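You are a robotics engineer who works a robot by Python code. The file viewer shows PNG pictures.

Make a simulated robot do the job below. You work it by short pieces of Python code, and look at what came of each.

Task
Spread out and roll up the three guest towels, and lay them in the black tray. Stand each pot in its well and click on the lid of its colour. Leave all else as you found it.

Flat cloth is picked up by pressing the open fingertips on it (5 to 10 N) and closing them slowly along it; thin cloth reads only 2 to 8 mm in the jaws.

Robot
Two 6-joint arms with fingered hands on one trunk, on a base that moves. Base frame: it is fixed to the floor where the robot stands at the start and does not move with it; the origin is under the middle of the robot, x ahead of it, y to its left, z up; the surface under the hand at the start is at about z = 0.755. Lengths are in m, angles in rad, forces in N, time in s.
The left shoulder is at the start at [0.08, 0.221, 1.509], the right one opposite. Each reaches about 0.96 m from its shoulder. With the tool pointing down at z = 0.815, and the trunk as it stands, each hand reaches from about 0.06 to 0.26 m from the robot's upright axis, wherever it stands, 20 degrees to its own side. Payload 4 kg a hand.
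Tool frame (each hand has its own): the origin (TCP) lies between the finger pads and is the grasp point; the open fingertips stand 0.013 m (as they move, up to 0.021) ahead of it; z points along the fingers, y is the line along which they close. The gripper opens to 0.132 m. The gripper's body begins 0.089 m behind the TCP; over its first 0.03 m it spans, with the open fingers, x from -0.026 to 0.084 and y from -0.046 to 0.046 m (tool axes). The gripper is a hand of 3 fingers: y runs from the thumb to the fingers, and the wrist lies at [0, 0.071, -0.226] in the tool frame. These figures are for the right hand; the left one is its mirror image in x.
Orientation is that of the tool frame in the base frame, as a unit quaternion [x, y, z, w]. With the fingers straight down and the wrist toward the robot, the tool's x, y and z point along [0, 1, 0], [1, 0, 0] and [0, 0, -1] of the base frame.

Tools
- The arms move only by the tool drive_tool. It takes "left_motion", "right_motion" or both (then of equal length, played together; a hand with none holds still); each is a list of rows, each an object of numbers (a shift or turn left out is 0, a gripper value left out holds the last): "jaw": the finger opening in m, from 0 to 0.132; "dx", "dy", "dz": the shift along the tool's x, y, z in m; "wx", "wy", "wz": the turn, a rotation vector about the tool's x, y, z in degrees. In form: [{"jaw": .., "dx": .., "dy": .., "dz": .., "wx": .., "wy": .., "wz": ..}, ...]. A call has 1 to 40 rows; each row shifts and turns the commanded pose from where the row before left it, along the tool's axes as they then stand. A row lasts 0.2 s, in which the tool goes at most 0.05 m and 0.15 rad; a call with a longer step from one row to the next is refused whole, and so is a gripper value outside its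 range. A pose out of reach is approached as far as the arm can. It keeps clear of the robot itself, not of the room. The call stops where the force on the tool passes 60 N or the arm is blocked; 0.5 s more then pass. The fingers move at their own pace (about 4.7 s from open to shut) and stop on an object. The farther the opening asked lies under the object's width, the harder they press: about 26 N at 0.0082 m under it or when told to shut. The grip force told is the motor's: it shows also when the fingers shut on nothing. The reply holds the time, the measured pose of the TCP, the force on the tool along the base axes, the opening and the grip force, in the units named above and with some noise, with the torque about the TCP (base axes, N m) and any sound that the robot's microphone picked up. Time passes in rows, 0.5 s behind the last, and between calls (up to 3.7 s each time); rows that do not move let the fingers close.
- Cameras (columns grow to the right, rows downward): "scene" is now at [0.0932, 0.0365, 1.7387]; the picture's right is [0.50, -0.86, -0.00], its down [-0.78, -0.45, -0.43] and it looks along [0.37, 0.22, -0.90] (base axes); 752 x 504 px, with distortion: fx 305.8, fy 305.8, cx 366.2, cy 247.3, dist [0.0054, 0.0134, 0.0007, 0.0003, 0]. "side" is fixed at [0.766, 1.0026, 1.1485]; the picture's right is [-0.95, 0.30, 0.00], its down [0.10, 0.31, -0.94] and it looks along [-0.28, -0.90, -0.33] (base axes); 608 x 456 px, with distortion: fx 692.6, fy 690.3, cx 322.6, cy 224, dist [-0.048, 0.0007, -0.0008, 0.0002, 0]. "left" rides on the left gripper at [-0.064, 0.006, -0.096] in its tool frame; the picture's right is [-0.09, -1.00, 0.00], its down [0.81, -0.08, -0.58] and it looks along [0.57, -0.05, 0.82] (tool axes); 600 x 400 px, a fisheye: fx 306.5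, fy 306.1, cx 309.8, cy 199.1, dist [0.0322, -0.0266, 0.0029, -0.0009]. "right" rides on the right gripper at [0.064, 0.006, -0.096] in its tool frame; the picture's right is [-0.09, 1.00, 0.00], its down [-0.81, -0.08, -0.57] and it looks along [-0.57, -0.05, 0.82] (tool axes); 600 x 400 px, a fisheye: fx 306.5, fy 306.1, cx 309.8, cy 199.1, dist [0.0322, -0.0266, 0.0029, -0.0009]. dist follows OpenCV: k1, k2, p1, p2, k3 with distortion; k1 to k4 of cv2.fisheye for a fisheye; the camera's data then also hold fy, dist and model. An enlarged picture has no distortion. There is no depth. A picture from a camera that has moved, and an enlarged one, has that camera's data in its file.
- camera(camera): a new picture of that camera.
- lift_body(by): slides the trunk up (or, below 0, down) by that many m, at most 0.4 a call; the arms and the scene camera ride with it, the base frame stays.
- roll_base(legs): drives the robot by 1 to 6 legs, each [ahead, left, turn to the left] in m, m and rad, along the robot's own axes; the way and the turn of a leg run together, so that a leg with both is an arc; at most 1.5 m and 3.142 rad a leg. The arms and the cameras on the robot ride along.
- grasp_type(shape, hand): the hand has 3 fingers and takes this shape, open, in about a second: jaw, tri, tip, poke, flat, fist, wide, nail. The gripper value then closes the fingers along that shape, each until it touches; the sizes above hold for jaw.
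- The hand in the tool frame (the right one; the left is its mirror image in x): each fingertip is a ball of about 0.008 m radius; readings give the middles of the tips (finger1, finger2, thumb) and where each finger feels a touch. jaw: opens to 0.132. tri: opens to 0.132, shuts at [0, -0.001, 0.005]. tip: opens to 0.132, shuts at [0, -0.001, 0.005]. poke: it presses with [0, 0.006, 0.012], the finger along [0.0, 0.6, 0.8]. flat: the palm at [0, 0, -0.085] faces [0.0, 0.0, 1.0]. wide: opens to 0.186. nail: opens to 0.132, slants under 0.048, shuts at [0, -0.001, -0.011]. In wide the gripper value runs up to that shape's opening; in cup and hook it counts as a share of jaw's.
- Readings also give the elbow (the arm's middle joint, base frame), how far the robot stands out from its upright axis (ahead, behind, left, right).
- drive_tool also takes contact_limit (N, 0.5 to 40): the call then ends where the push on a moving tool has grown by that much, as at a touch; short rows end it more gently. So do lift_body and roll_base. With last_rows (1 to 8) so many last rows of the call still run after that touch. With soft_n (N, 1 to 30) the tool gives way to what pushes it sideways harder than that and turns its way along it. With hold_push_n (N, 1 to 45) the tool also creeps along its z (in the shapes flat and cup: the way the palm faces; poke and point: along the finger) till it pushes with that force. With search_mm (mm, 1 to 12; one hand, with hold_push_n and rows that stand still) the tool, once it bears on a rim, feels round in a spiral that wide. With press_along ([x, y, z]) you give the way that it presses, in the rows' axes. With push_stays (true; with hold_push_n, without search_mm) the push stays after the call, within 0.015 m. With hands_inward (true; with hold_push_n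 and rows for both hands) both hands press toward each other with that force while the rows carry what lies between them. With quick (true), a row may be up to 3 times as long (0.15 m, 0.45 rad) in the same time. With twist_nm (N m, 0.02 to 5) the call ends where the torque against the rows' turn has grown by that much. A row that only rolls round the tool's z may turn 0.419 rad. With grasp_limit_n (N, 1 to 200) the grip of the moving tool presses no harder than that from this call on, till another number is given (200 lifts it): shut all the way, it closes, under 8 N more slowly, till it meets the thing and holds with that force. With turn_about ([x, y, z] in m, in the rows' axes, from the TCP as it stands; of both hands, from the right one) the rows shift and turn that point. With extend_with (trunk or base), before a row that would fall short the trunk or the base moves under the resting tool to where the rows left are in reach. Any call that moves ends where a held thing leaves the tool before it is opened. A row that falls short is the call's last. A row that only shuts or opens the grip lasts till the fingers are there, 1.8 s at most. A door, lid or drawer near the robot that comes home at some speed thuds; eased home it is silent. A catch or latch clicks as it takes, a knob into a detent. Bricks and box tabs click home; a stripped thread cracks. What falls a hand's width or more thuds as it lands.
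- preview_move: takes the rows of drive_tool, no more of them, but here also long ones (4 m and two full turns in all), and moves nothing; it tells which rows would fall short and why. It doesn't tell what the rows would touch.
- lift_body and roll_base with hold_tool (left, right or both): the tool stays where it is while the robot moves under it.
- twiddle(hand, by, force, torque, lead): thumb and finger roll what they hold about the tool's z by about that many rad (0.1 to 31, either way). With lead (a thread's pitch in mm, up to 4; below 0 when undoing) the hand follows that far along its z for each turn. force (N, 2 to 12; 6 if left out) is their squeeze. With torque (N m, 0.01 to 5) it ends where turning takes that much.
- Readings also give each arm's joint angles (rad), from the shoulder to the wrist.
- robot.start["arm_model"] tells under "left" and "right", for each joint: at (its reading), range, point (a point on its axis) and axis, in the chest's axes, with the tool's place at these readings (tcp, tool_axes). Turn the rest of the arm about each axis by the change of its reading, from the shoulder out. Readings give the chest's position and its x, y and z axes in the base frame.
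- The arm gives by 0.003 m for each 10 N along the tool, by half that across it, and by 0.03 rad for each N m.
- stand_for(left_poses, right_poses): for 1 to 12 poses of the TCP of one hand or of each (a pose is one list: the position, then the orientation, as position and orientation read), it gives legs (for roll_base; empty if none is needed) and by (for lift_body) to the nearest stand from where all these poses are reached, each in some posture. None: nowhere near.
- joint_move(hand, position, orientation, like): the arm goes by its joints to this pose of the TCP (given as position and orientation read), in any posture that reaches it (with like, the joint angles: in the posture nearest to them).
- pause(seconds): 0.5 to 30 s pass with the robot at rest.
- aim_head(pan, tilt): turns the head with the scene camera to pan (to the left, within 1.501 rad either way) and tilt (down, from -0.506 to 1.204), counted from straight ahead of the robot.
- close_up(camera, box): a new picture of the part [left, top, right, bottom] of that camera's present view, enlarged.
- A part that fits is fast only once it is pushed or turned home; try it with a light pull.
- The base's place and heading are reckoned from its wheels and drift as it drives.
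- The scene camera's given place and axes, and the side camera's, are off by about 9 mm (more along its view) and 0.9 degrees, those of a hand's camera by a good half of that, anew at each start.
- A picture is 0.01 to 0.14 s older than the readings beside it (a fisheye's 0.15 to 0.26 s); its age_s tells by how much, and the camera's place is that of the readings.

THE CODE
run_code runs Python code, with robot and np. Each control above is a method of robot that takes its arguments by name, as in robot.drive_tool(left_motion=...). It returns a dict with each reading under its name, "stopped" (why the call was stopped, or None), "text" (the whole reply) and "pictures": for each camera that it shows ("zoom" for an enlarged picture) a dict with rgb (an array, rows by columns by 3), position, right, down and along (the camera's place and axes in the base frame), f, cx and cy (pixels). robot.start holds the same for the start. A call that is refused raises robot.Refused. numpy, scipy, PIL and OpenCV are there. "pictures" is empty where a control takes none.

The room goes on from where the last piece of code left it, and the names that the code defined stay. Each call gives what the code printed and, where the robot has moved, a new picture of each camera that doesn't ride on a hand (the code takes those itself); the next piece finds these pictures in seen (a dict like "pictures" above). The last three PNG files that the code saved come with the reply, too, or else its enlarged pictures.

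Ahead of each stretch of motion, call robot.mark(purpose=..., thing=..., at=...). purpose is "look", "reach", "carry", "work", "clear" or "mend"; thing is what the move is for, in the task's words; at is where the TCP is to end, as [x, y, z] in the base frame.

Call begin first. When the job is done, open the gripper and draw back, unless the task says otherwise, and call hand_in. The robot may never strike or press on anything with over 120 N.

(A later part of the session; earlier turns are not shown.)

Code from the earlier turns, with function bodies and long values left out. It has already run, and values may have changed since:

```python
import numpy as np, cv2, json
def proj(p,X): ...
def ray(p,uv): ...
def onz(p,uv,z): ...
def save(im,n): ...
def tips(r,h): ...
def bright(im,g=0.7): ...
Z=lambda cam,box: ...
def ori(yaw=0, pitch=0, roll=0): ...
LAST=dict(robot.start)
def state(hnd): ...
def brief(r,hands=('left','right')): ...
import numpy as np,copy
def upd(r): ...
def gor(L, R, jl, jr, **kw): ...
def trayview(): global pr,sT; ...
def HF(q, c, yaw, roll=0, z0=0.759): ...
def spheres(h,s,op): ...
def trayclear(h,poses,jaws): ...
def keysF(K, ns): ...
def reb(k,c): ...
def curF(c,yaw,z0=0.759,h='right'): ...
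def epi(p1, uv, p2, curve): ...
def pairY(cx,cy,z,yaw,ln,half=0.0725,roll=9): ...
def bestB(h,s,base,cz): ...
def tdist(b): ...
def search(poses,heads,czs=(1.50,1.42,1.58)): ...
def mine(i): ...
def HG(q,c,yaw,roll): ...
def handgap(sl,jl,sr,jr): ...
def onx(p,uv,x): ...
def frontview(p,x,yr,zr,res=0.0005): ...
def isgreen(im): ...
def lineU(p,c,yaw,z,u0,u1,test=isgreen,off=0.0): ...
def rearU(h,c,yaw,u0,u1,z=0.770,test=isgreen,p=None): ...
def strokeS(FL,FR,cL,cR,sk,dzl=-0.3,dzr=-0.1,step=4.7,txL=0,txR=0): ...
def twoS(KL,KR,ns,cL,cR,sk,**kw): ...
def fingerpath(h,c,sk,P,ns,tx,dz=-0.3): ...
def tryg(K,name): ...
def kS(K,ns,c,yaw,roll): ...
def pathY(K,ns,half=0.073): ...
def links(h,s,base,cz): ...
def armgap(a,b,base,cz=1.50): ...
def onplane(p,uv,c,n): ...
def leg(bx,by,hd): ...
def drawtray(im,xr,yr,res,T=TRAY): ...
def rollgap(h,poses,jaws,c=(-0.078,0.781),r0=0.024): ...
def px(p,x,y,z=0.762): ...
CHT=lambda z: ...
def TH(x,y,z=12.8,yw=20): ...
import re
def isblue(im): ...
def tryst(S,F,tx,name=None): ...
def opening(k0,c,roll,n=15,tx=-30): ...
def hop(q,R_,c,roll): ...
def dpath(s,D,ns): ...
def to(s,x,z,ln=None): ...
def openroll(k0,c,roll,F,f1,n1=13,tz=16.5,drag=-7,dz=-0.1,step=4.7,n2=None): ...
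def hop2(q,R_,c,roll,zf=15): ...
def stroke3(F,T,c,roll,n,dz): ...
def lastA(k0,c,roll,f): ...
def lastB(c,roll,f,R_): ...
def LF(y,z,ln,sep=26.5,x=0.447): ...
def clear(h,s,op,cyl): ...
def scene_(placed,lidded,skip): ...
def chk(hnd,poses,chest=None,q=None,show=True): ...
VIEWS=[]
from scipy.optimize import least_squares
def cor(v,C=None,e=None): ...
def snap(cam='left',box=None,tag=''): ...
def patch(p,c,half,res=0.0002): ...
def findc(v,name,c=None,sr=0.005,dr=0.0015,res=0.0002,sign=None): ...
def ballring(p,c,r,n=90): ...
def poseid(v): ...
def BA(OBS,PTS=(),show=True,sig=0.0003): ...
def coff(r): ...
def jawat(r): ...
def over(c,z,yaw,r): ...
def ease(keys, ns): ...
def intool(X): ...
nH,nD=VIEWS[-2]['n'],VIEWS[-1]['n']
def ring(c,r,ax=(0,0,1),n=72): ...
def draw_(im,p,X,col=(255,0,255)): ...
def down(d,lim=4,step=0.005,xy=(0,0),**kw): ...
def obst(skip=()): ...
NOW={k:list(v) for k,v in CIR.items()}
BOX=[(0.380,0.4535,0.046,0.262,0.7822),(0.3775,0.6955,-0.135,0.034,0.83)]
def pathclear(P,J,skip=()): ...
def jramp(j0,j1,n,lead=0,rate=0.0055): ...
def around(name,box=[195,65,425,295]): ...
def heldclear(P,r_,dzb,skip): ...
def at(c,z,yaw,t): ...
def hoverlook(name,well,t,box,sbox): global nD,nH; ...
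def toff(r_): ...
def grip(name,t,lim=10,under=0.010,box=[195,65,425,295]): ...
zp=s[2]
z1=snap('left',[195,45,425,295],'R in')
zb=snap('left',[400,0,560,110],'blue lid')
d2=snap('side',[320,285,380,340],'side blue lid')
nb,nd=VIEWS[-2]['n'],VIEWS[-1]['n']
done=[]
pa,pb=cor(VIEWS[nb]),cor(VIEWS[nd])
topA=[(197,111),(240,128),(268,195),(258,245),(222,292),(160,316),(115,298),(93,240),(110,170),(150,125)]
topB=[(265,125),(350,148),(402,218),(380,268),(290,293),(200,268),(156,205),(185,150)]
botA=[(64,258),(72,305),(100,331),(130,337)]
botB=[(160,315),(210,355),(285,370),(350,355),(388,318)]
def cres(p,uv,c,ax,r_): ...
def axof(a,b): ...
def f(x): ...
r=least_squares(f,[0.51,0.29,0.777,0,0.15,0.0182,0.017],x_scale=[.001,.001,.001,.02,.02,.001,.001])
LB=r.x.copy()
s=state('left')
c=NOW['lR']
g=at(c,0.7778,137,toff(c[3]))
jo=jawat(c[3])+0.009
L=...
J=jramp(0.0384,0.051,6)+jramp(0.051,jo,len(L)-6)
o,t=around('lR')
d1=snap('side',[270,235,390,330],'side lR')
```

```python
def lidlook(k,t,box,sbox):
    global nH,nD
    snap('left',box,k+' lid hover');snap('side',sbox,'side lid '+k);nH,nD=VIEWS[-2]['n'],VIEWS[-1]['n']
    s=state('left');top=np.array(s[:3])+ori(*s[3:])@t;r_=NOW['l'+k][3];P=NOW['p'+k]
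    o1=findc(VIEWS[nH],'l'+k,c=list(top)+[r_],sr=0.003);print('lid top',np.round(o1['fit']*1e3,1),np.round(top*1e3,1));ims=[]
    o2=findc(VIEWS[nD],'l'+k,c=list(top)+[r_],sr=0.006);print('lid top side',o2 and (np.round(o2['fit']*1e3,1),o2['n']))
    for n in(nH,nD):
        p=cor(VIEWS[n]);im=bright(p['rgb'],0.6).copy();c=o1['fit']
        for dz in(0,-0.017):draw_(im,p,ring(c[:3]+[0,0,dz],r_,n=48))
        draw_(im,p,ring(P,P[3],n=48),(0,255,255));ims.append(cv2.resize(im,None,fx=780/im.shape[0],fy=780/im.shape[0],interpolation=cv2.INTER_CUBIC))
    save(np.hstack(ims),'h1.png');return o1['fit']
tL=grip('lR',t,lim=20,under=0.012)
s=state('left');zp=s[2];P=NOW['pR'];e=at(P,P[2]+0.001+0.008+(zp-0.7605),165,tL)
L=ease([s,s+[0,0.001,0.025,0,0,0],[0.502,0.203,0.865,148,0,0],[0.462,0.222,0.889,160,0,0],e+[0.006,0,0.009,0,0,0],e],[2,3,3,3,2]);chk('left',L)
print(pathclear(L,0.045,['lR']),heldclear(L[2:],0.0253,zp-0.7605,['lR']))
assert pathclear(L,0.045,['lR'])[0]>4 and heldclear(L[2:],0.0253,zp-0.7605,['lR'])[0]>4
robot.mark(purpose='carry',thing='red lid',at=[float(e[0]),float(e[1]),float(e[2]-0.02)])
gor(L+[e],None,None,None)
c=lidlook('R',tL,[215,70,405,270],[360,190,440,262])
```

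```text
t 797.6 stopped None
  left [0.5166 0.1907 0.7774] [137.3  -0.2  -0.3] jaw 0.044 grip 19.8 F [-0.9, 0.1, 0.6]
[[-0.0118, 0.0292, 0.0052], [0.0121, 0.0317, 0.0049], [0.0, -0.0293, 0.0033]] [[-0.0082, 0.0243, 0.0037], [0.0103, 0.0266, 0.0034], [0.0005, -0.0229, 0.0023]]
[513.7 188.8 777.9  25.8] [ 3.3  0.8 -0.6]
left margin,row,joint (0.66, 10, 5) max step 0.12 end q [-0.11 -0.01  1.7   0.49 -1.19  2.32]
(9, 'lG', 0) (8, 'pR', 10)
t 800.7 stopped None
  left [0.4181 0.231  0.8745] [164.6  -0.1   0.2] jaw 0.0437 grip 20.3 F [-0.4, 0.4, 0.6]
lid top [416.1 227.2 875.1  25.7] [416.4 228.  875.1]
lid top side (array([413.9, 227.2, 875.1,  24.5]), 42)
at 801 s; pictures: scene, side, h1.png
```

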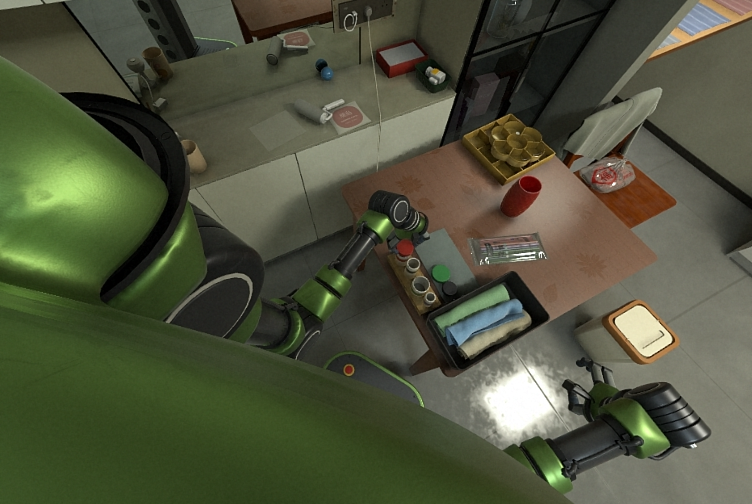

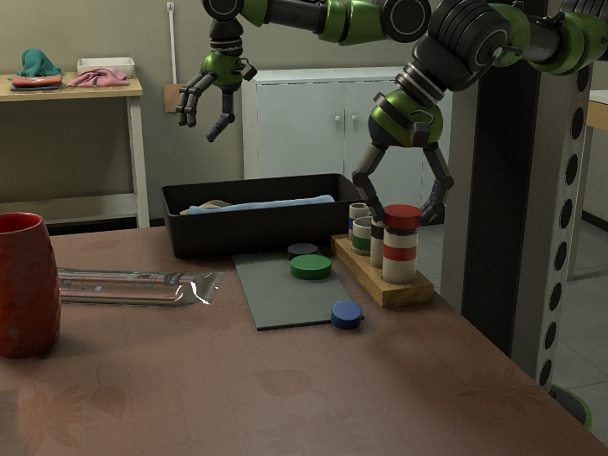

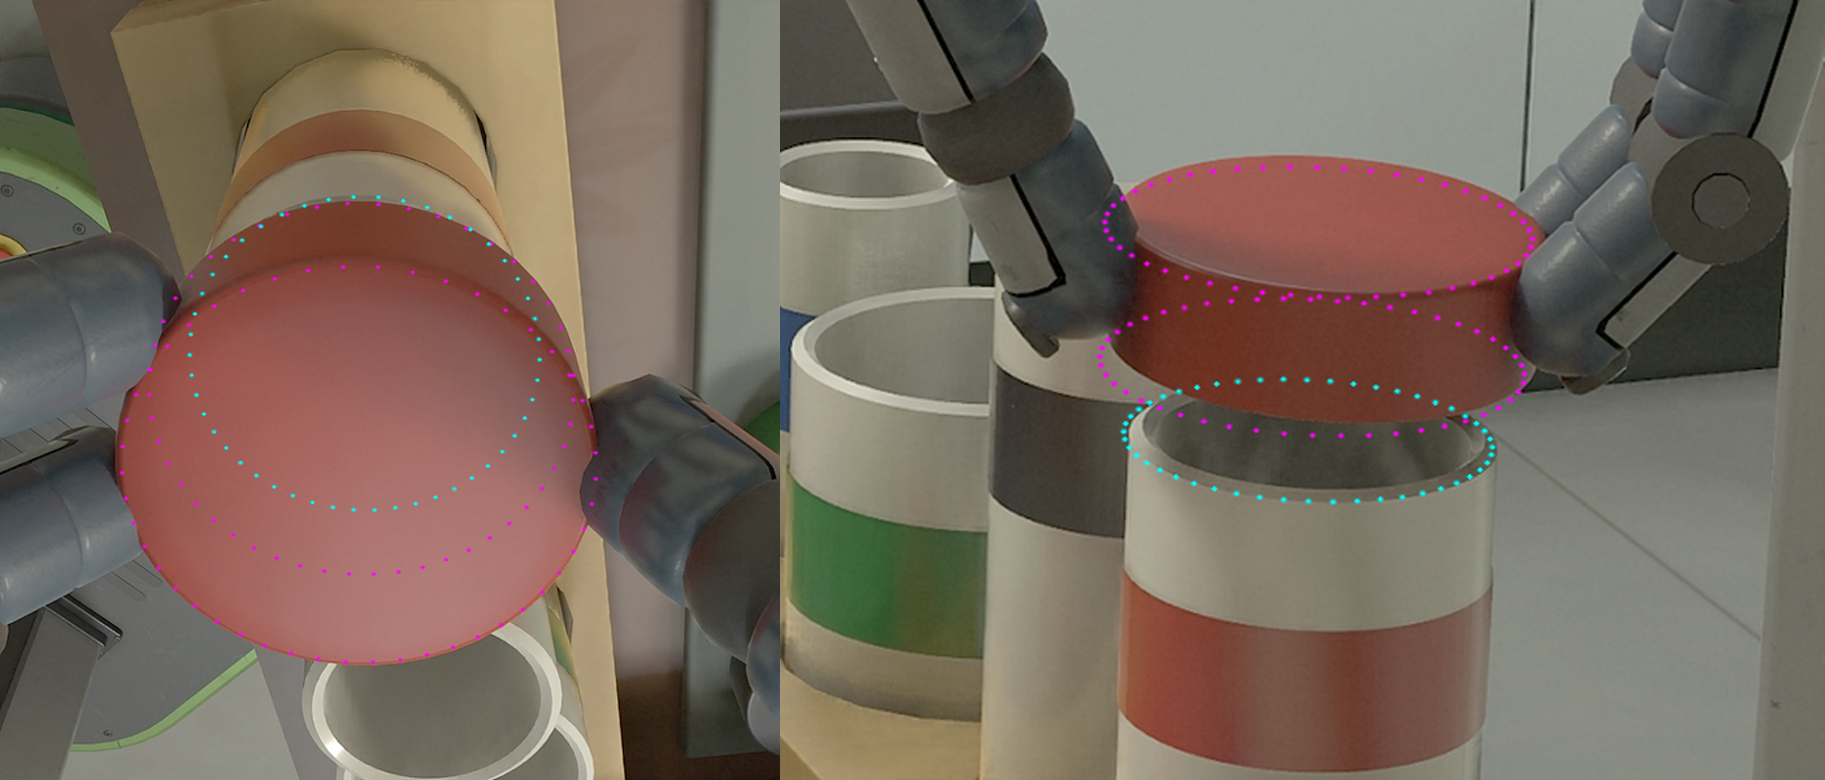

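```python
z0_=state('left')[2]
robot.mark(purpose='work',thing='red lid',at=[0.4185,0.2308,0.850])
r=down(0.027,lim=5,step=0.004,xy=(0.0004,-0.0002));print('travel',(z0_-state('left')[2])*1e3,r['left_fingertips'],r['left_torque']);print([l for l in r['text'].splitlines() if 'ound' in l or 'click' in l or 'heard' in l])
z1=snap('left',[215,70,405,270],'R lid on');d1=snap('side',[360,195,440,267],'side R lid on');save(np.hstack([bright(z1['rgb'],0.6),cv2.resize(bright(d1['rgb'],0.55),None,fx=600/d1['rgb'].shape[0],fy=600/d1['rgb'].shape[0])]),'h1.png')
```

```text
t 802.9 stopped stopped in row 7 (left hand): the force on the tool changed by as much as was asked; the commanded pose now lies on the row's line, as far along as the tool got
  left [0.4185 0.2308 0.8514] [164.6  -0.1   0.2] jaw 0.0437 grip 20.2 F [0.2, -0.1, 1.1]
travel 23.10000000000001 [[-0.0116, 0.0279, 0.0044], [0.0124, 0.0298, 0.0054], [0.0, -0.0293, 0.0033]] [0.05, -0.02, -0.03]
[]
at 803 s; pictures: scene, side, h1.png
```

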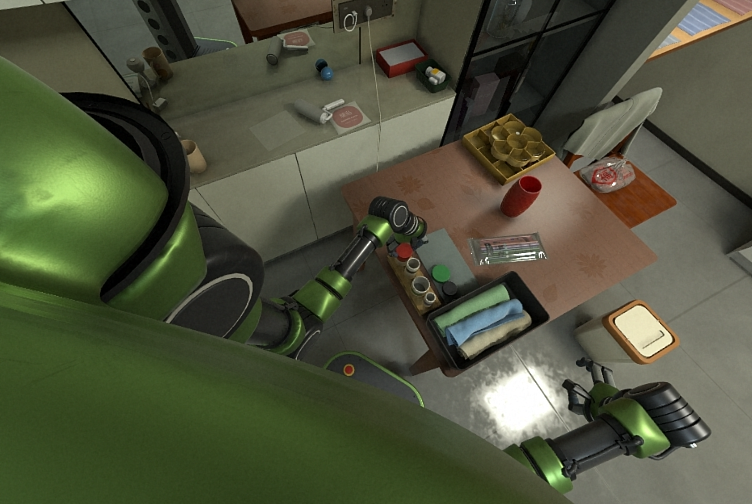

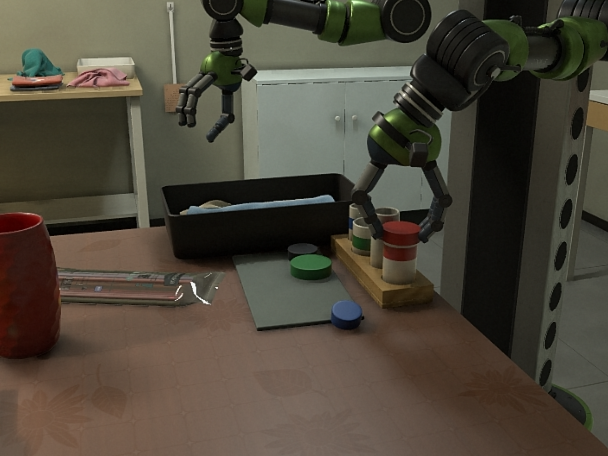

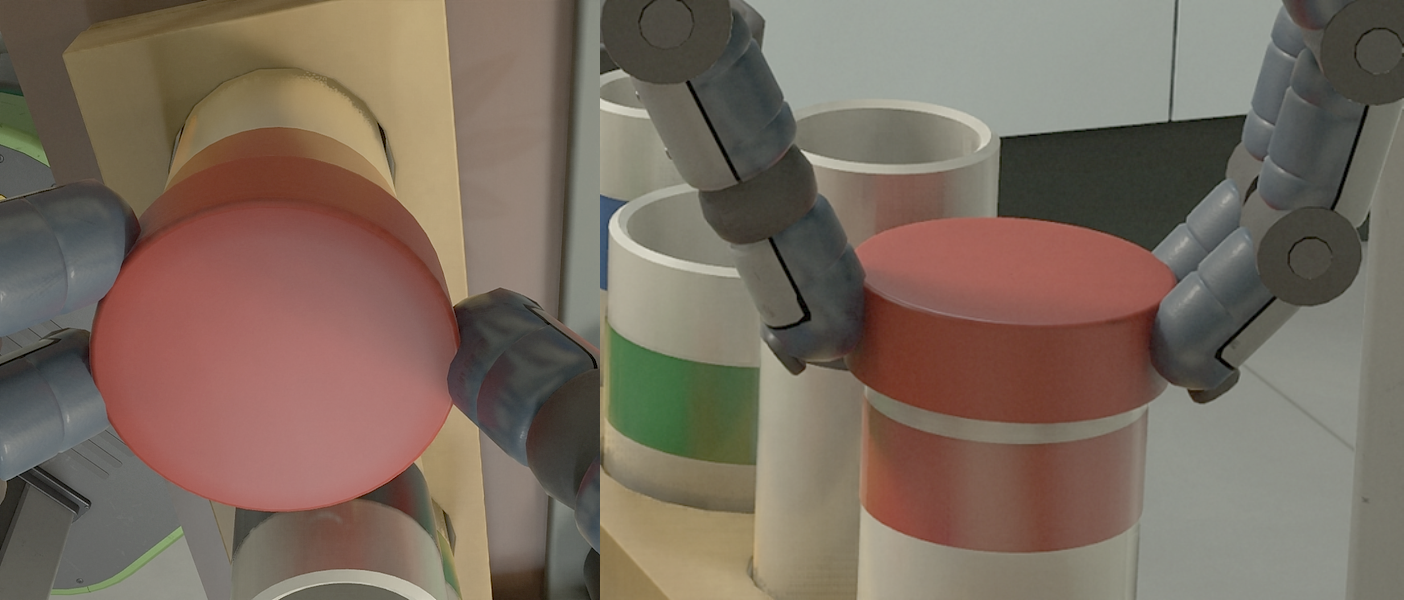

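```python
z1_=state('left')[2]
def sounds(r):return [l for l in r['text'].splitlines() if not re.match(r'(t:|left|right|trunk|robot|stands|chest|head)',l)]
r=down(0.012,lim=30,step=0.002,grasp_limit_n=28);print('travel',(z1_-state('left')[2])*1e3,r['left_fingertips'],r['left_torque']);print(sounds(r))
z1=snap('left',[215,70,405,270],'R lid pressed');d1=snap('side',[360,195,440,267],'side R lid pressed');save(np.hstack([bright(z1['rgb'],0.6),cv2.resize(bright(d1['rgb'],0.55),None,fx=600/d1['rgb'].shape[0],fy=600/d1['rgb'].shape[0])]),'h1.png')
```

```text
t 804.5 stopped None
  left [0.4195 0.2307 0.8482] [164.7  -0.2   0. ] jaw 0.0437 grip 25.7 F [-3.9, -0.9, 21.0]
travel 3.2000000000000917 [[-0.0123, 0.0287, 0.0043], [0.0124, 0.0298, 0.0054], [0.0, -0.0293, 0.0033]] [0.1, 0.23, -0.02]
['heard: snap']
at 804 s; pictures: scene, side, h1.png
```

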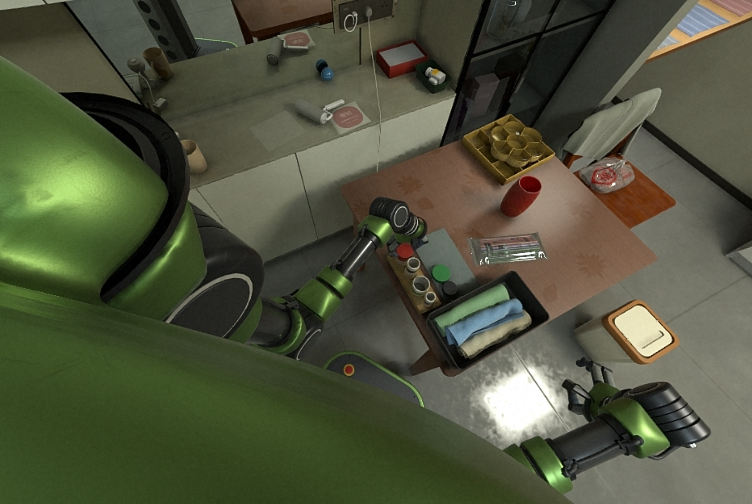

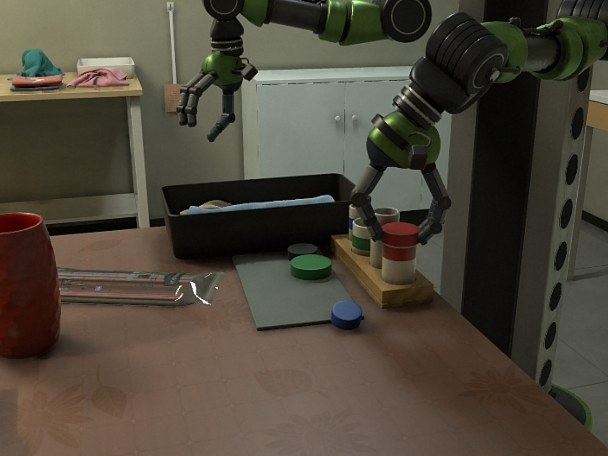

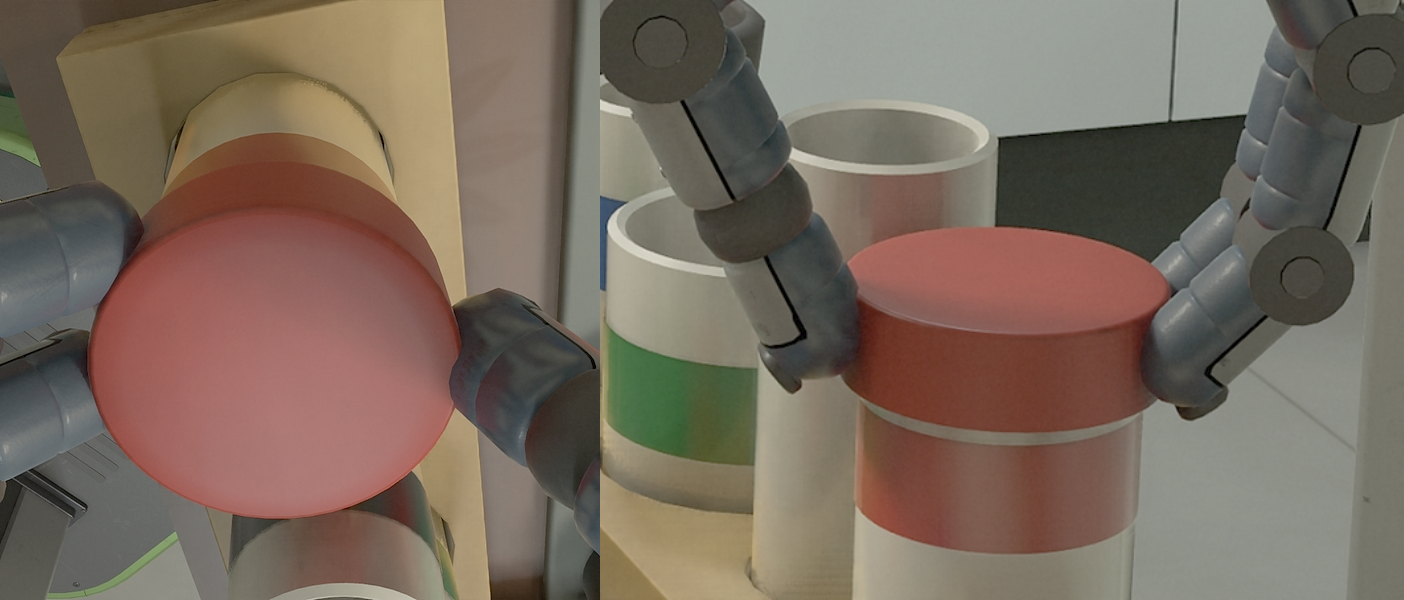

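```python
r=upd(robot.drive_tool(left_motion=[{'dz':-0.005},{'dz':-0.005},{'dz':-0.0045},{'dz':0.0},{'dz':0.0}],grasp_limit_n=20));brief(r,['left']);print(sounds(r))
d2=snap('side',[360,195,440,290],'side R pull');im=bright(d2['rgb'],0.55).copy()
draw_(im,d2,ring([0.4163,0.228,0.849],0.022,n=36),(0,255,255))
ref=cor(VIEWS[-2]);X=np.stack(np.broadcast_arrays(np.arange(0.45,0.385,-0.00015)[None],0.245,np.arange(0.88,0.79,-0.00015)[:,None]),-1)
def rect(p,X):uv=proj(p,X).astype(np.float32);return bright(cv2.remap(p['rgb'],uv[...,0],uv[...,1],cv2.INTER_CUBIC),0.55)
save(np.hstack([rect(ref,X),rect(d2,X)]),'e1.png')
```

```text
t 805.6 stopped None
  left [0.4184 0.2305 0.8529] [164.6  -0.1   0.2] jaw 0.0434 grip 20.5 F [-0.4, -0.3, -1.0]
[]
at 806 s; pictures: scene, side, e1.png
```

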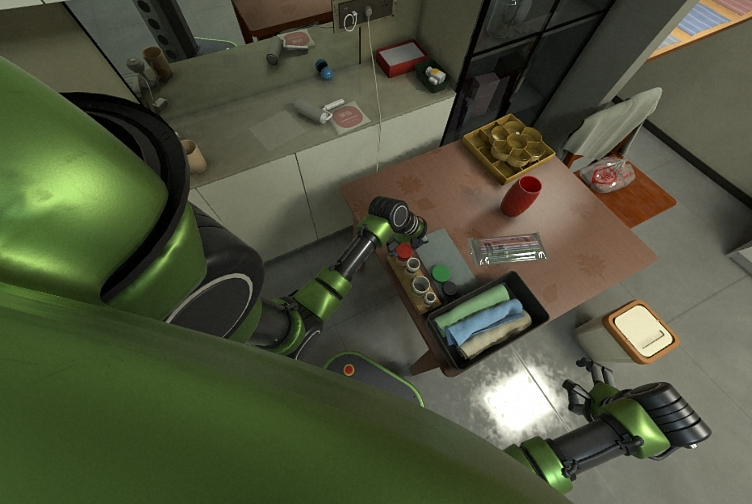

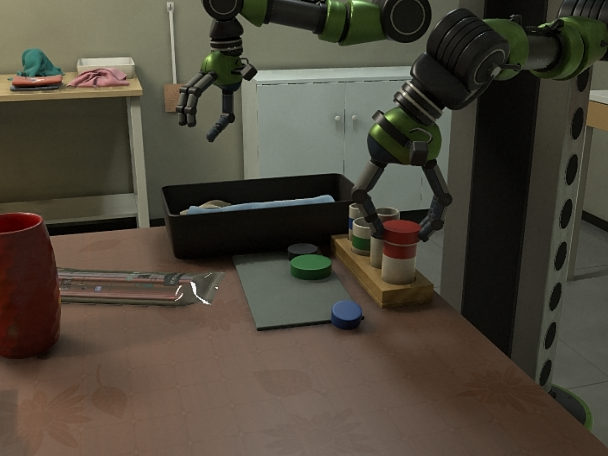

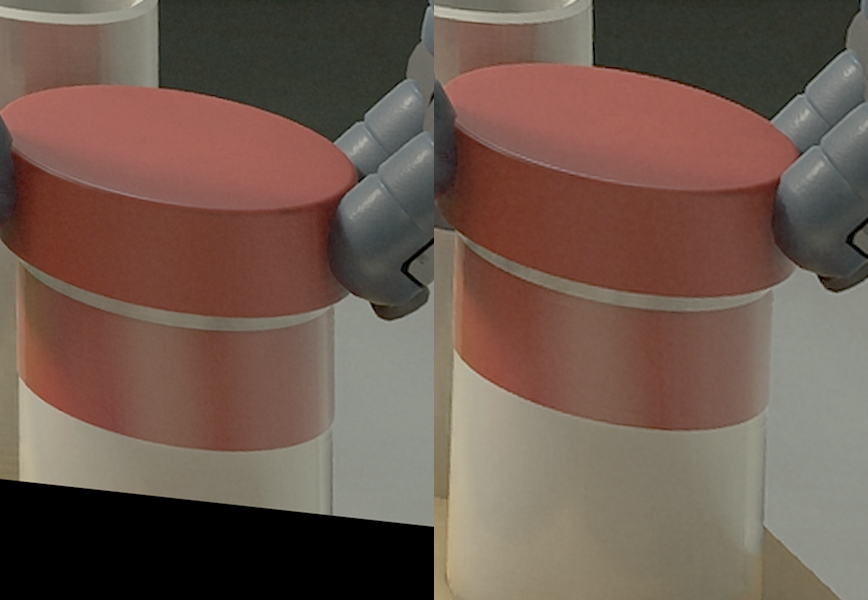

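```python
v46=[v for v in VIEWS if v['tag']=='lR around'][0];o=findc(v46,'lG',c=NOW['lG'],sr=0.004);print(np.round(o['fit']*1e3,1),o['n'])
NOW['lG'][:2]=[NOW['lG'][0]+0.0015,NOW['lG'][1]-0.0003];NOW['lK'][:2]=[NOW['lK'][0]+0.001,NOW['lK'][1]]
NOW['lR']=[0.4163,0.228,0.852,0.0253]
s=state('left');s[2]=0.8497;c=NOW['lG'];g=at(c,0.778,132,toff(c[3]));jo=jawat(c[3])+0.009
L=[s,s,s,s+[0,0,0.002,0,0,0]]+ease([s+[0,0,0.002,0,0,0],s+[0.002,0,0.030,0,0,0],[0.468,0.195,0.886,150,0,0],g+[0.003,0.002,0.068,2,0,0],g+[0,0,0.028,0,0,0],g],[2,3,3,2,4])
J=[0.035,0.048,0.054]+[0.058]*4+jramp(0.058,jo,len(L)-7)
print(pathclear(L[4:],J[4:],['pR','lR','lG']),pathclear(L[5:],J[5:],['lG']),pathclear(L[:-3],J[:-3],['pR','lR']));chk('left',L)
assert pathclear(L[5:],J[5:],['lG'])[0]>=3
robot.mark(purpose='clear',thing='red lid',at=[float(v) for v in L[5][:3]])
robot.mark(purpose='reach',thing='green lid',at=[float(v) for v in g[:3]])
gor(L+[g],None,J+[jo],None)
o,t=around('lG');d1=snap('side',[270,215,440,320],'side lG');save(bright(d1['rgb'],0.55),'e1.png')
```

```text
[511.9 133.3 778.   28.8] 57
(8, 'rack', 13) (8, 'rack', 12) (7, 'lG', 14)
left margin,row,joint (0.67, 5, 5) max step 0.11 end q [-0.35  0.28  1.04  0.7  -1.08  1.79]
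t 810.5 stopped None
  left [0.5162 0.1331 0.7888] [132.7  -1.4  -1.2] jaw 0.0645 grip 0.1 F [-5.2, -4.2, 25.1]
Traceback (most recent call last):
  File "code445", line 12, in <module>
    o,t=around('lG');d1=snap('side',[270,215,440,320],'side lG');save(bright(d1['rgb'],0.55),'e1.png')
        ~~~~~~^^^^^^
  File "code430", line 17, in around
    z1=snap('left',box,name+' around');o=findc(VIEWS[-1],name,c=NOW[name],sr=0.004);t=intool(o['fit'][:3]);print(name,np.round(o['fit']*1e3,1),o['n'],'tool',np.round(t*1e3,1),'want y %.1f'%(coff(NOW[name][3])*1e3))
                                                                                             ~^^^^^^^
TypeError: 'NoneType' object is not subscriptable
at 811 s; pictures: scene, side, 1677_zoom.png
```

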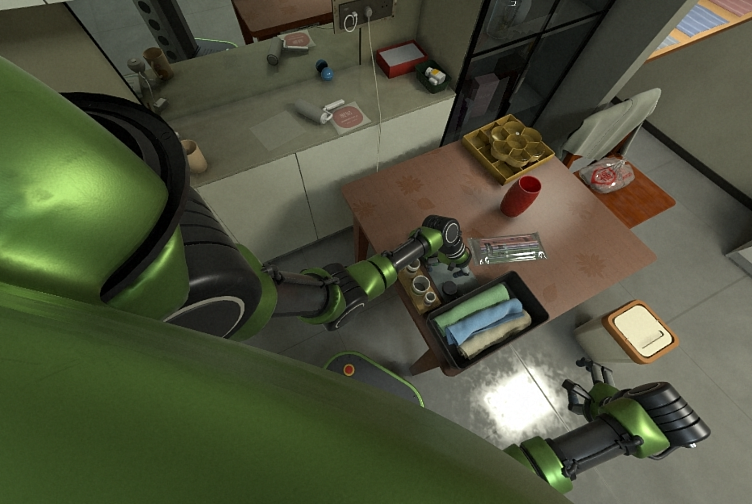

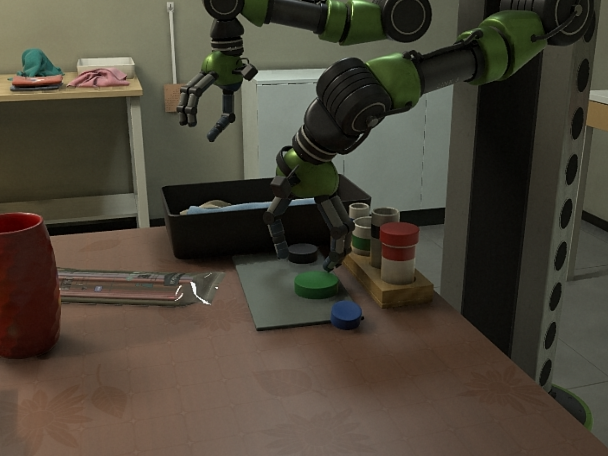

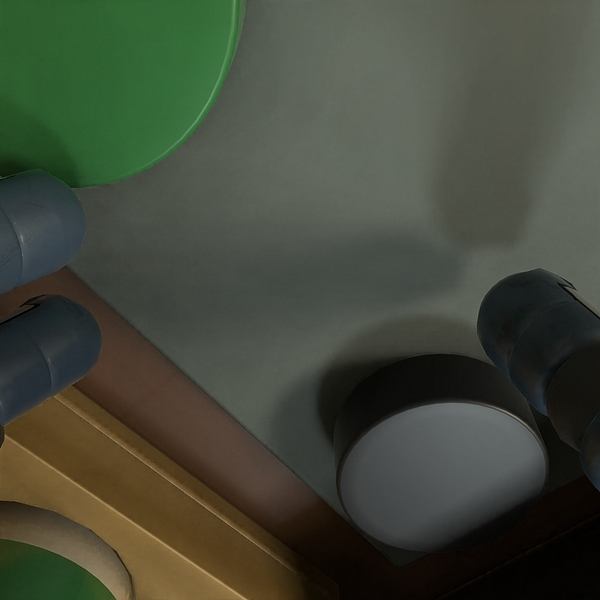

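```python
print(LAST['text']);print(np.round(np.array(L),4));print(np.round(J,4))
p1=snap('left',None,'mishap');d1=snap('side',[255,200,405,325],'side mishap');sS=Z('scene',[400,235,490,315])
save(bright(p1['rgb'],0.55),'h1.png');save(bright(d1['rgb'],0.55),'e1.png');save(bright(sS['rgb'],0.6),'t1.png');print(tips(LAST,'left'))
```

```text
t: 810.5
left_position: [0.5162, 0.1331, 0.7888]
left_orientation: [-0.364, 0.931, 0.015, 0.005]
left_ft_force: [-5.2, -4.2, 25.1]
left_torque: [1.04, 0.35, 0.24]
left_grip_width: 0.0645
left_finger_force: 0.1
left_shape: jaw
left_fingertips: [[-0.0114, 0.0405, 0.0039], [0.0116, 0.0402, 0.0053], [0.0008, -0.0416, 0.0038]]
left_touch: [[-0.0145, 0.0407, 0.0131], -, -]
left_joint angles: [-0.365, 0.279, 0.0, 1.091, 0.653, -1.08, 1.848]
left_elbow: [0.15, 0.104, 1.121]
right_position: [0.6087, -0.271, 0.9001]
right_orientation: [0.436, 0.851, 0.262, 0.131]
right_ft_force: [-0.4, 0.0, 0.3]
right_torque: [0.04, -0.04, -0.01]
right_grip_width: 0.049
right_finger_force: 0.0
right_shape: jaw
right_fingertips: [[0.0125, 0.0318, 0.0055], [-0.0116, 0.032, 0.0048], [0.0004, -0.0338, 0.0036]]
right_joint angles: [0.651, -0.23, 0.0, 1.997, -0.065, -1.85, -0.696]
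right_elbow: [0.212, -0.291, 1.097]
left joints allow a turn about the tool's z of: [1.222, -0.873]
trunk travel left (down, up): [-0.724, 0.116]
robot x, y, heading: [0.0727, -0.1553, 0.596]
stands out: [0.62, 0.29, 0.31, 0.46]
chest position: [0.0704, -0.157, 1.471]
chest axes: [[0.8289, 0.5595, 0.0012], [-0.5595, 0.8289, 0.0009], [-0.0005, -0.0014, 1.0]]
head pan, tilt: [0.527, 1.121]
[[  0.4184   0.2305   0.8497 164.6337  -0.139    0.1823]
 [  0.4184   0.2305   0.8497 164.6337  -0.139    0.1823]
 [  0.4184   0.2305   0.8497 164.6337  -0.139    0.1823]
 [  0.4184   0.2305   0.8517 164.6337  -0.139    0.1823]
 [  0.419    0.2305   0.8694 164.6337  -0.139    0.1823]
 [  0.4204   0.2305   0.8797 164.6337  -0.139    0.1823]
 [  0.43     0.2246   0.883  161.9721  -0.103    0.1351]
 [  0.4489   0.2108   0.8852 156.0586  -0.036    0.0473]
 [  0.468    0.195    0.886  150.       0.       0.    ]
 [  0.4877   0.1732   0.8792 143.9451   0.       0.    ]
 [  0.5074   0.148    0.8636 137.7317   0.       0.    ]
 [  0.5164   0.1349   0.846  134.       0.       0.    ]
 [  0.5149   0.1335   0.8247 132.5973   0.       0.    ]
 [  0.5134   0.1329   0.806  132.       0.       0.    ]
 [  0.5134   0.1329   0.7955 132.       0.       0.    ]
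 [  0.5134   0.1329   0.7865 132.       0.       0.    ]
 [  0.5134   0.1329   0.7803 132.       0.       0.    ]
 [  0.5134   0.1329   0.778  132.       0.       0.    ]]
[0.035  0.048  0.054  0.058  0.058  0.058  0.058  0.0635 0.065  0.065
 0.065  0.065  0.065  0.065  0.065  0.065  0.065  0.065 ]
[[0.4971 0.1707 0.7861]
 [0.4804 0.1549 0.7842]
 [0.5438 0.1021 0.784 ]]
at 811 s; pictures: h1.png, e1.png, t1.png
```

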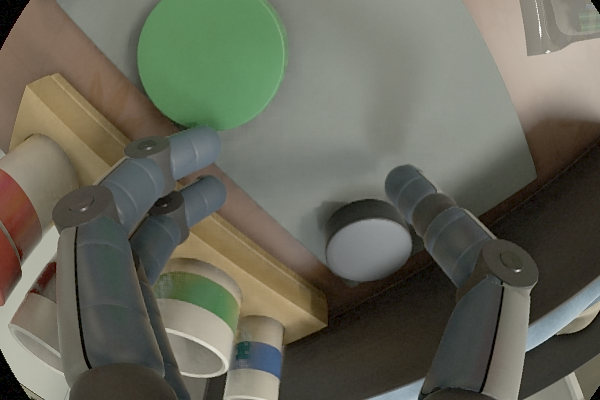

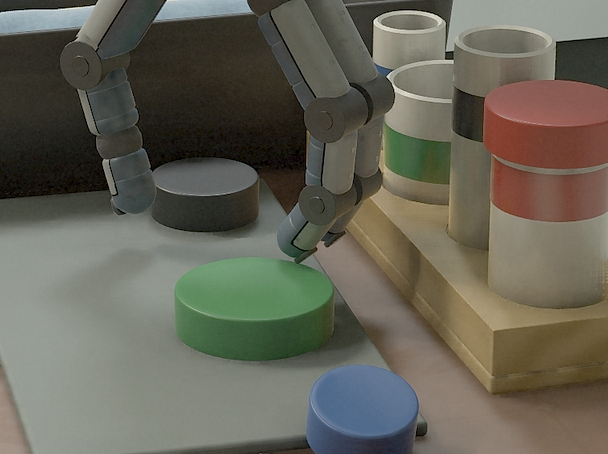

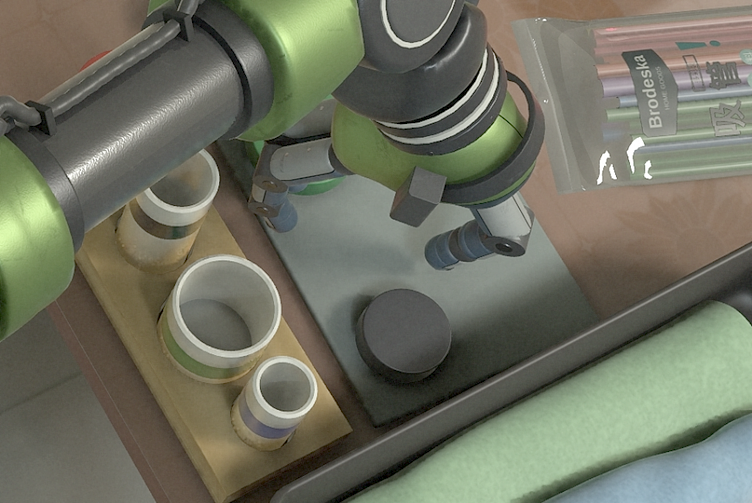

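```python
vh,vd=VIEWS[-2],VIEWS[-1]
a=findc(vh,'lG',c=[0.515,0.193,0.778,0.0291],sr=0.012);b=findc(vd,'lG',c=[0.515,0.193,0.778,0.0291],sr=0.012);print(np.round(a['fit']*1e3,1),a['n'],np.round(b['fit']*1e3,1),b['n'])
NOW['lG'][:2]=list((a['fit'][:2]*2+b['fit'][:2])/3);c=NOW['lG'];g0=g.copy();g=at(c,0.778,132,toff(c[3]));jo=jawat(c[3])+0.014
print([(yw,)+clear('left',at(c,0.778,yw,toff(c[3])),jo,obst(['lG'])) for yw in(110,120,132,140)])
g=at(c,0.778,128,toff(c[3]))
L=ease([g0,g0+[0,0,0.024,0,0,0],(g0+g)/2+[0,0,0.032,0,0,0],g+[0,0,0.026,0,0,0]],[3,2,3]);J=[0.065]*2+jramp(0.065,jo,6)
print(pathclear(L[2:],J[2:],[]))
robot.mark(purpose='mend',thing='green lid',at=[float(v) for v in g[:3]])
gor(L+[L[-1]],None,J+[jo],None,sl=g0)
z1=snap('left',[195,45,425,275],'lG over');o=findc(VIEWS[-1],'lG',c=NOW['lG'],sr=0.005);t=intool(o['fit'][:3]);print(np.round(o['fit']*1e3,1),o['n'],np.round(t*1e3,1))
d1=snap('side',[255,200,405,325],'side lG over');b=findc(VIEWS[-1],'lG',c=NOW['lG'],sr=0.005);print(np.round(b['fit']*1e3,1),b['n'])
save(np.hstack([bright(z1['rgb'],0.6),cv2.resize(o['vis'],(600,600))]),'h1.png');save(bright(d1['rgb'],0.55),'e1.png')
```

```text
[521.5 192.6 778.   29.3] 59 [520.6 195.2 778.   28.7] 48
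[(110, 13, 'lB'), (120, 14, 'lB'), (132, 16, 'rack'), (140, 13, 'rack')]
(10, 'lG', 0)
t 812.7 stopped None
  left [0.5235 0.1938 0.8048] [128.4   0.   -0.1] jaw 0.0698 grip 0.1 F [-0.4, -0.2, -0.1]
[521.6 193.5 778.   28.9] 86 [ 1.7  0.9 26.8]
[519.6 193.5 778.   29.5] 60
at 813 s; pictures: scene, side, h1.png, e1.png
```

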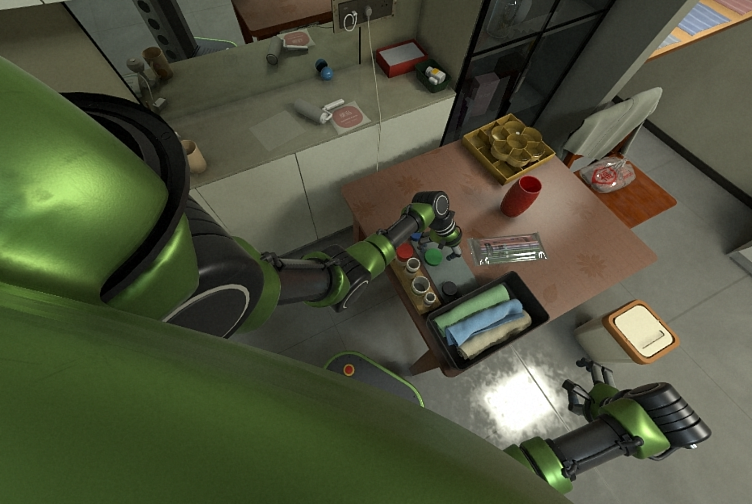

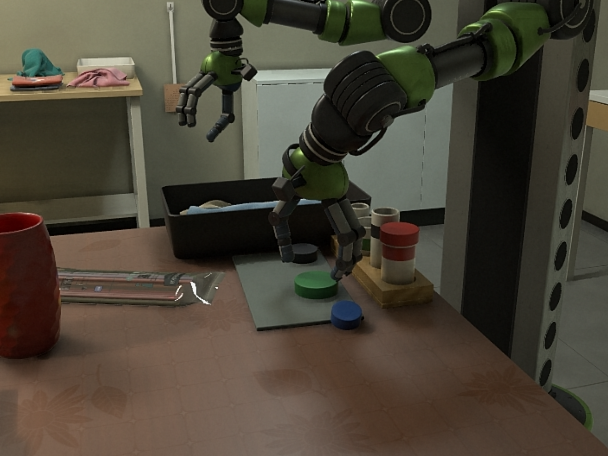

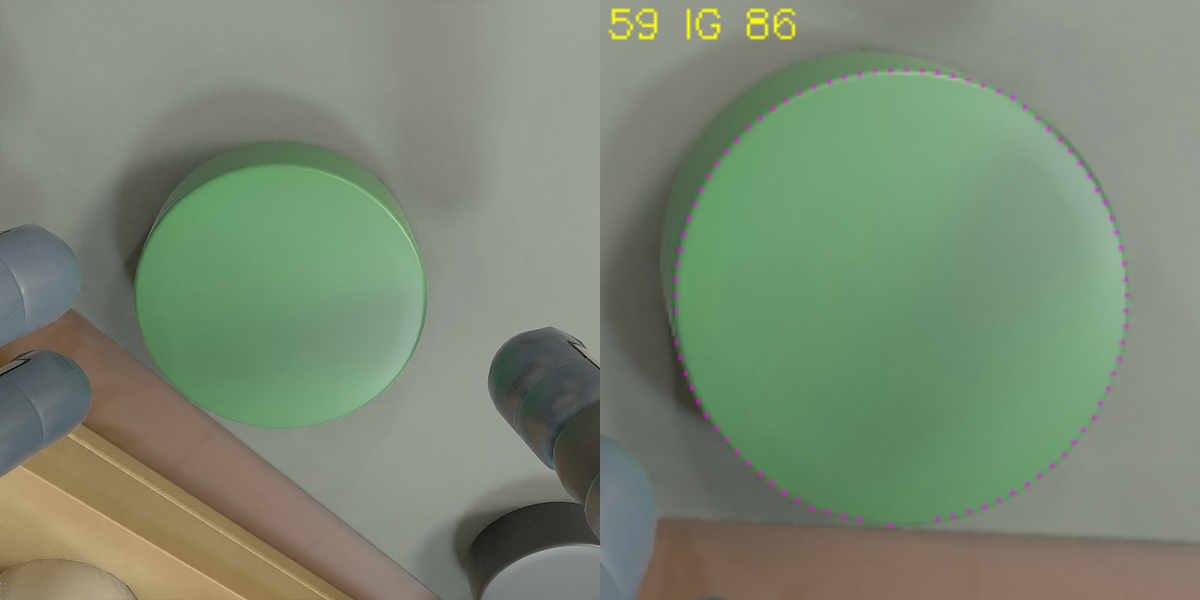

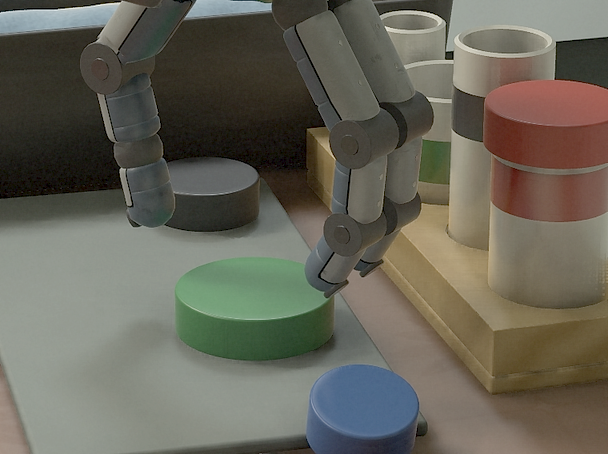

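```python
NOW['lG'][:2]=list(o['fit'][:2]);s=state('left')
robot.mark(purpose='reach',thing='green lid',at=[float(s[0]),float(s[1]),0.778])
r=down(s[2]-0.778,lim=4,step=0.005);assert not r.get('stopped')
o,t=around('lG');tL=grip('lG',t,lim=20,under=0.012)
s=state('left');zp=s[2];P=NOW['pG'];e=at(P,P[2]+0.001+0.008+(zp-0.7605),165,tL)
print([(yw,)+clear('left',at(P,P[2]+0.001,yw,tL),0.064,obst(['lG','pG'])) for yw in(150,158,165,170)])
L=ease([s,s+[0,-0.003,0.025,2,0,0],[0.505,0.145,0.845,150,0,0],[0.468,0.120,0.866,163,0,0],e+[0.006,0,0.010,0,0,0],e],[2,3,3,3,2]);chk('left',L)
print(pathclear(L,0.052,['lG']),heldclear(L[2:],0.0291,zp-0.7605,['lG']),heldclear(L[2:],0.0291,zp-0.7605,['lG','pK']))
```

```text
t 814.3 stopped None
  left [0.5236 0.1943 0.7775] [128.5   0.   -0.1] jaw 0.0698 grip 0.0 F [0.0, -0.2, 0.1]
lG [522.7 194.5 778.   28.3] 87 tool [ 0.6  0.8 -0.5] want y 0.5
t 815.7 stopped None
  left [0.5247 0.1946 0.7776] [128.5   0.   -0.1] jaw 0.0508 grip 19.9 F [-0.3, -0.5, 0.3]
[[-0.0126, 0.0322, 0.0041], [0.0123, 0.0366, 0.0052], [-0.0002, -0.0318, 0.0025]] [[-0.0089, 0.0272, 0.0045], [0.011, 0.0308, 0.0055], [0.0, -0.0268, 0.003]]
[520.4 192.4 778.   29.1] [ 4.8  1.  -0.4]
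[(150, 5, 'pK'), (158, 11, 'pK'), (165, 16, 'pK'), (170, 20, 'pK')]
left margin,row,joint (0.4, 8, 5) max step 0.21 end q [-0.39 -0.1   1.73  0.35 -1.01  2.58]
(5, 'pK', 8) (4, 'pK', 10) (8, 'pG', 10)
at 816 s; pictures: scene, side, h1.png
```

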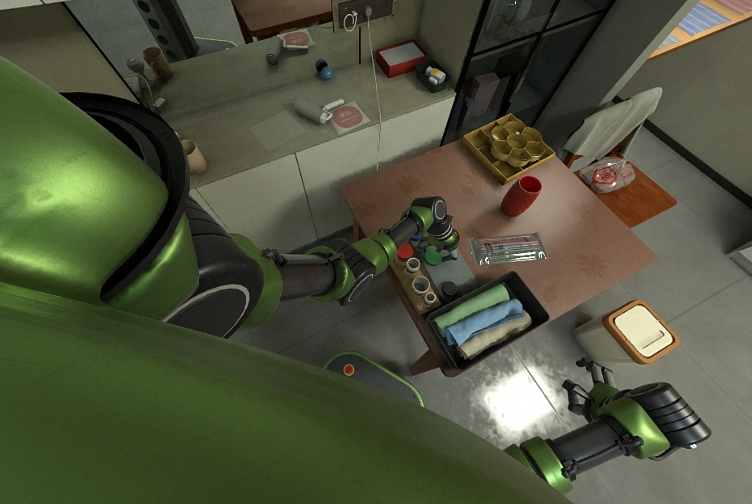

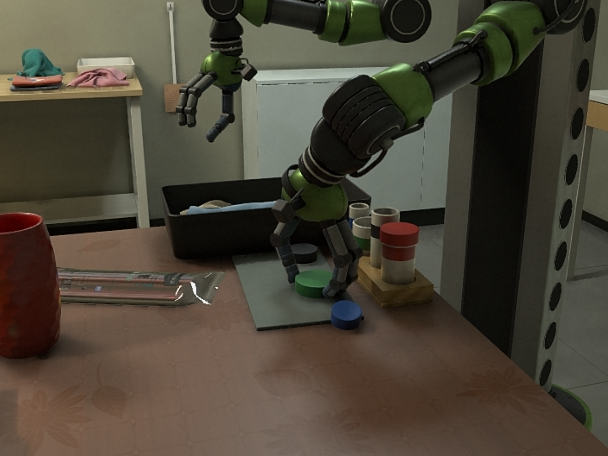

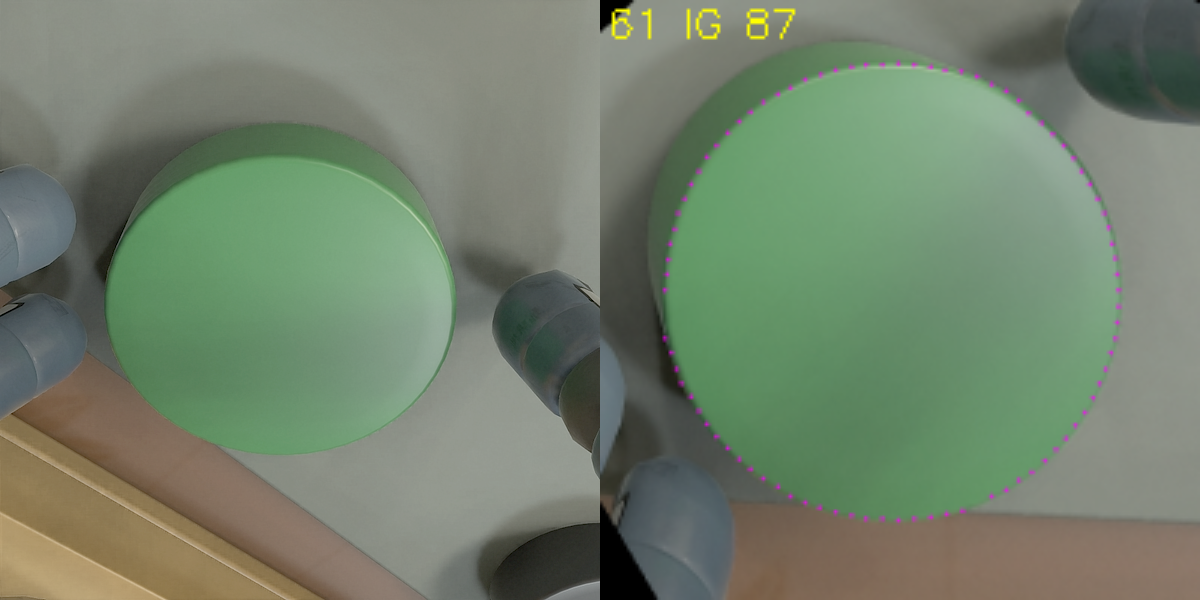

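```python
L=ease([s,s+[0,-0.002,0.025,2,0,0],[0.51,0.16,0.862,146,0,0],[0.47,0.127,0.892,160,0,0],[e[0]+0.008,e[1],0.893,165,0,0],[e[0],e[1],0.882,165,0,0],e],[2,3,3,3,2,4]);chk('left',L)
print(pathclear(L,0.052,['lG']),heldclear(L[2:],0.0291,zp-0.7605,['lG']),np.round(e,4))
robot.mark(purpose='carry',thing='green lid',at=[float(e[0]),float(e[1]),float(e[2]-0.02)])
gor(L+[e],None,None,None)
c=lidlook('G',tL,[205,60,415,280],[335,185,415,257])
```

```text
left margin,row,joint (0.37, 10, 5) max step 0.17 end q [-0.39 -0.1   1.73  0.35 -1.01  2.58]
(12, 'pG', 16) (4, 'pK', 11) [  0.4199   0.1233   0.8495 165.       0.       0.    ]
t 819.7 stopped None
  left [0.4188 0.124  0.849 ] [164.7  -0.2  -0.1] jaw 0.0505 grip 20.2 F [-0.1, 0.1, 0.3]
lid top [416.4 119.  849.4  29.2] [416.6 119.7 849.4]
lid top side (array([414.6, 115.4, 849.4,  28.1]), 42)
at 820 s; pictures: scene, side, h1.png
```

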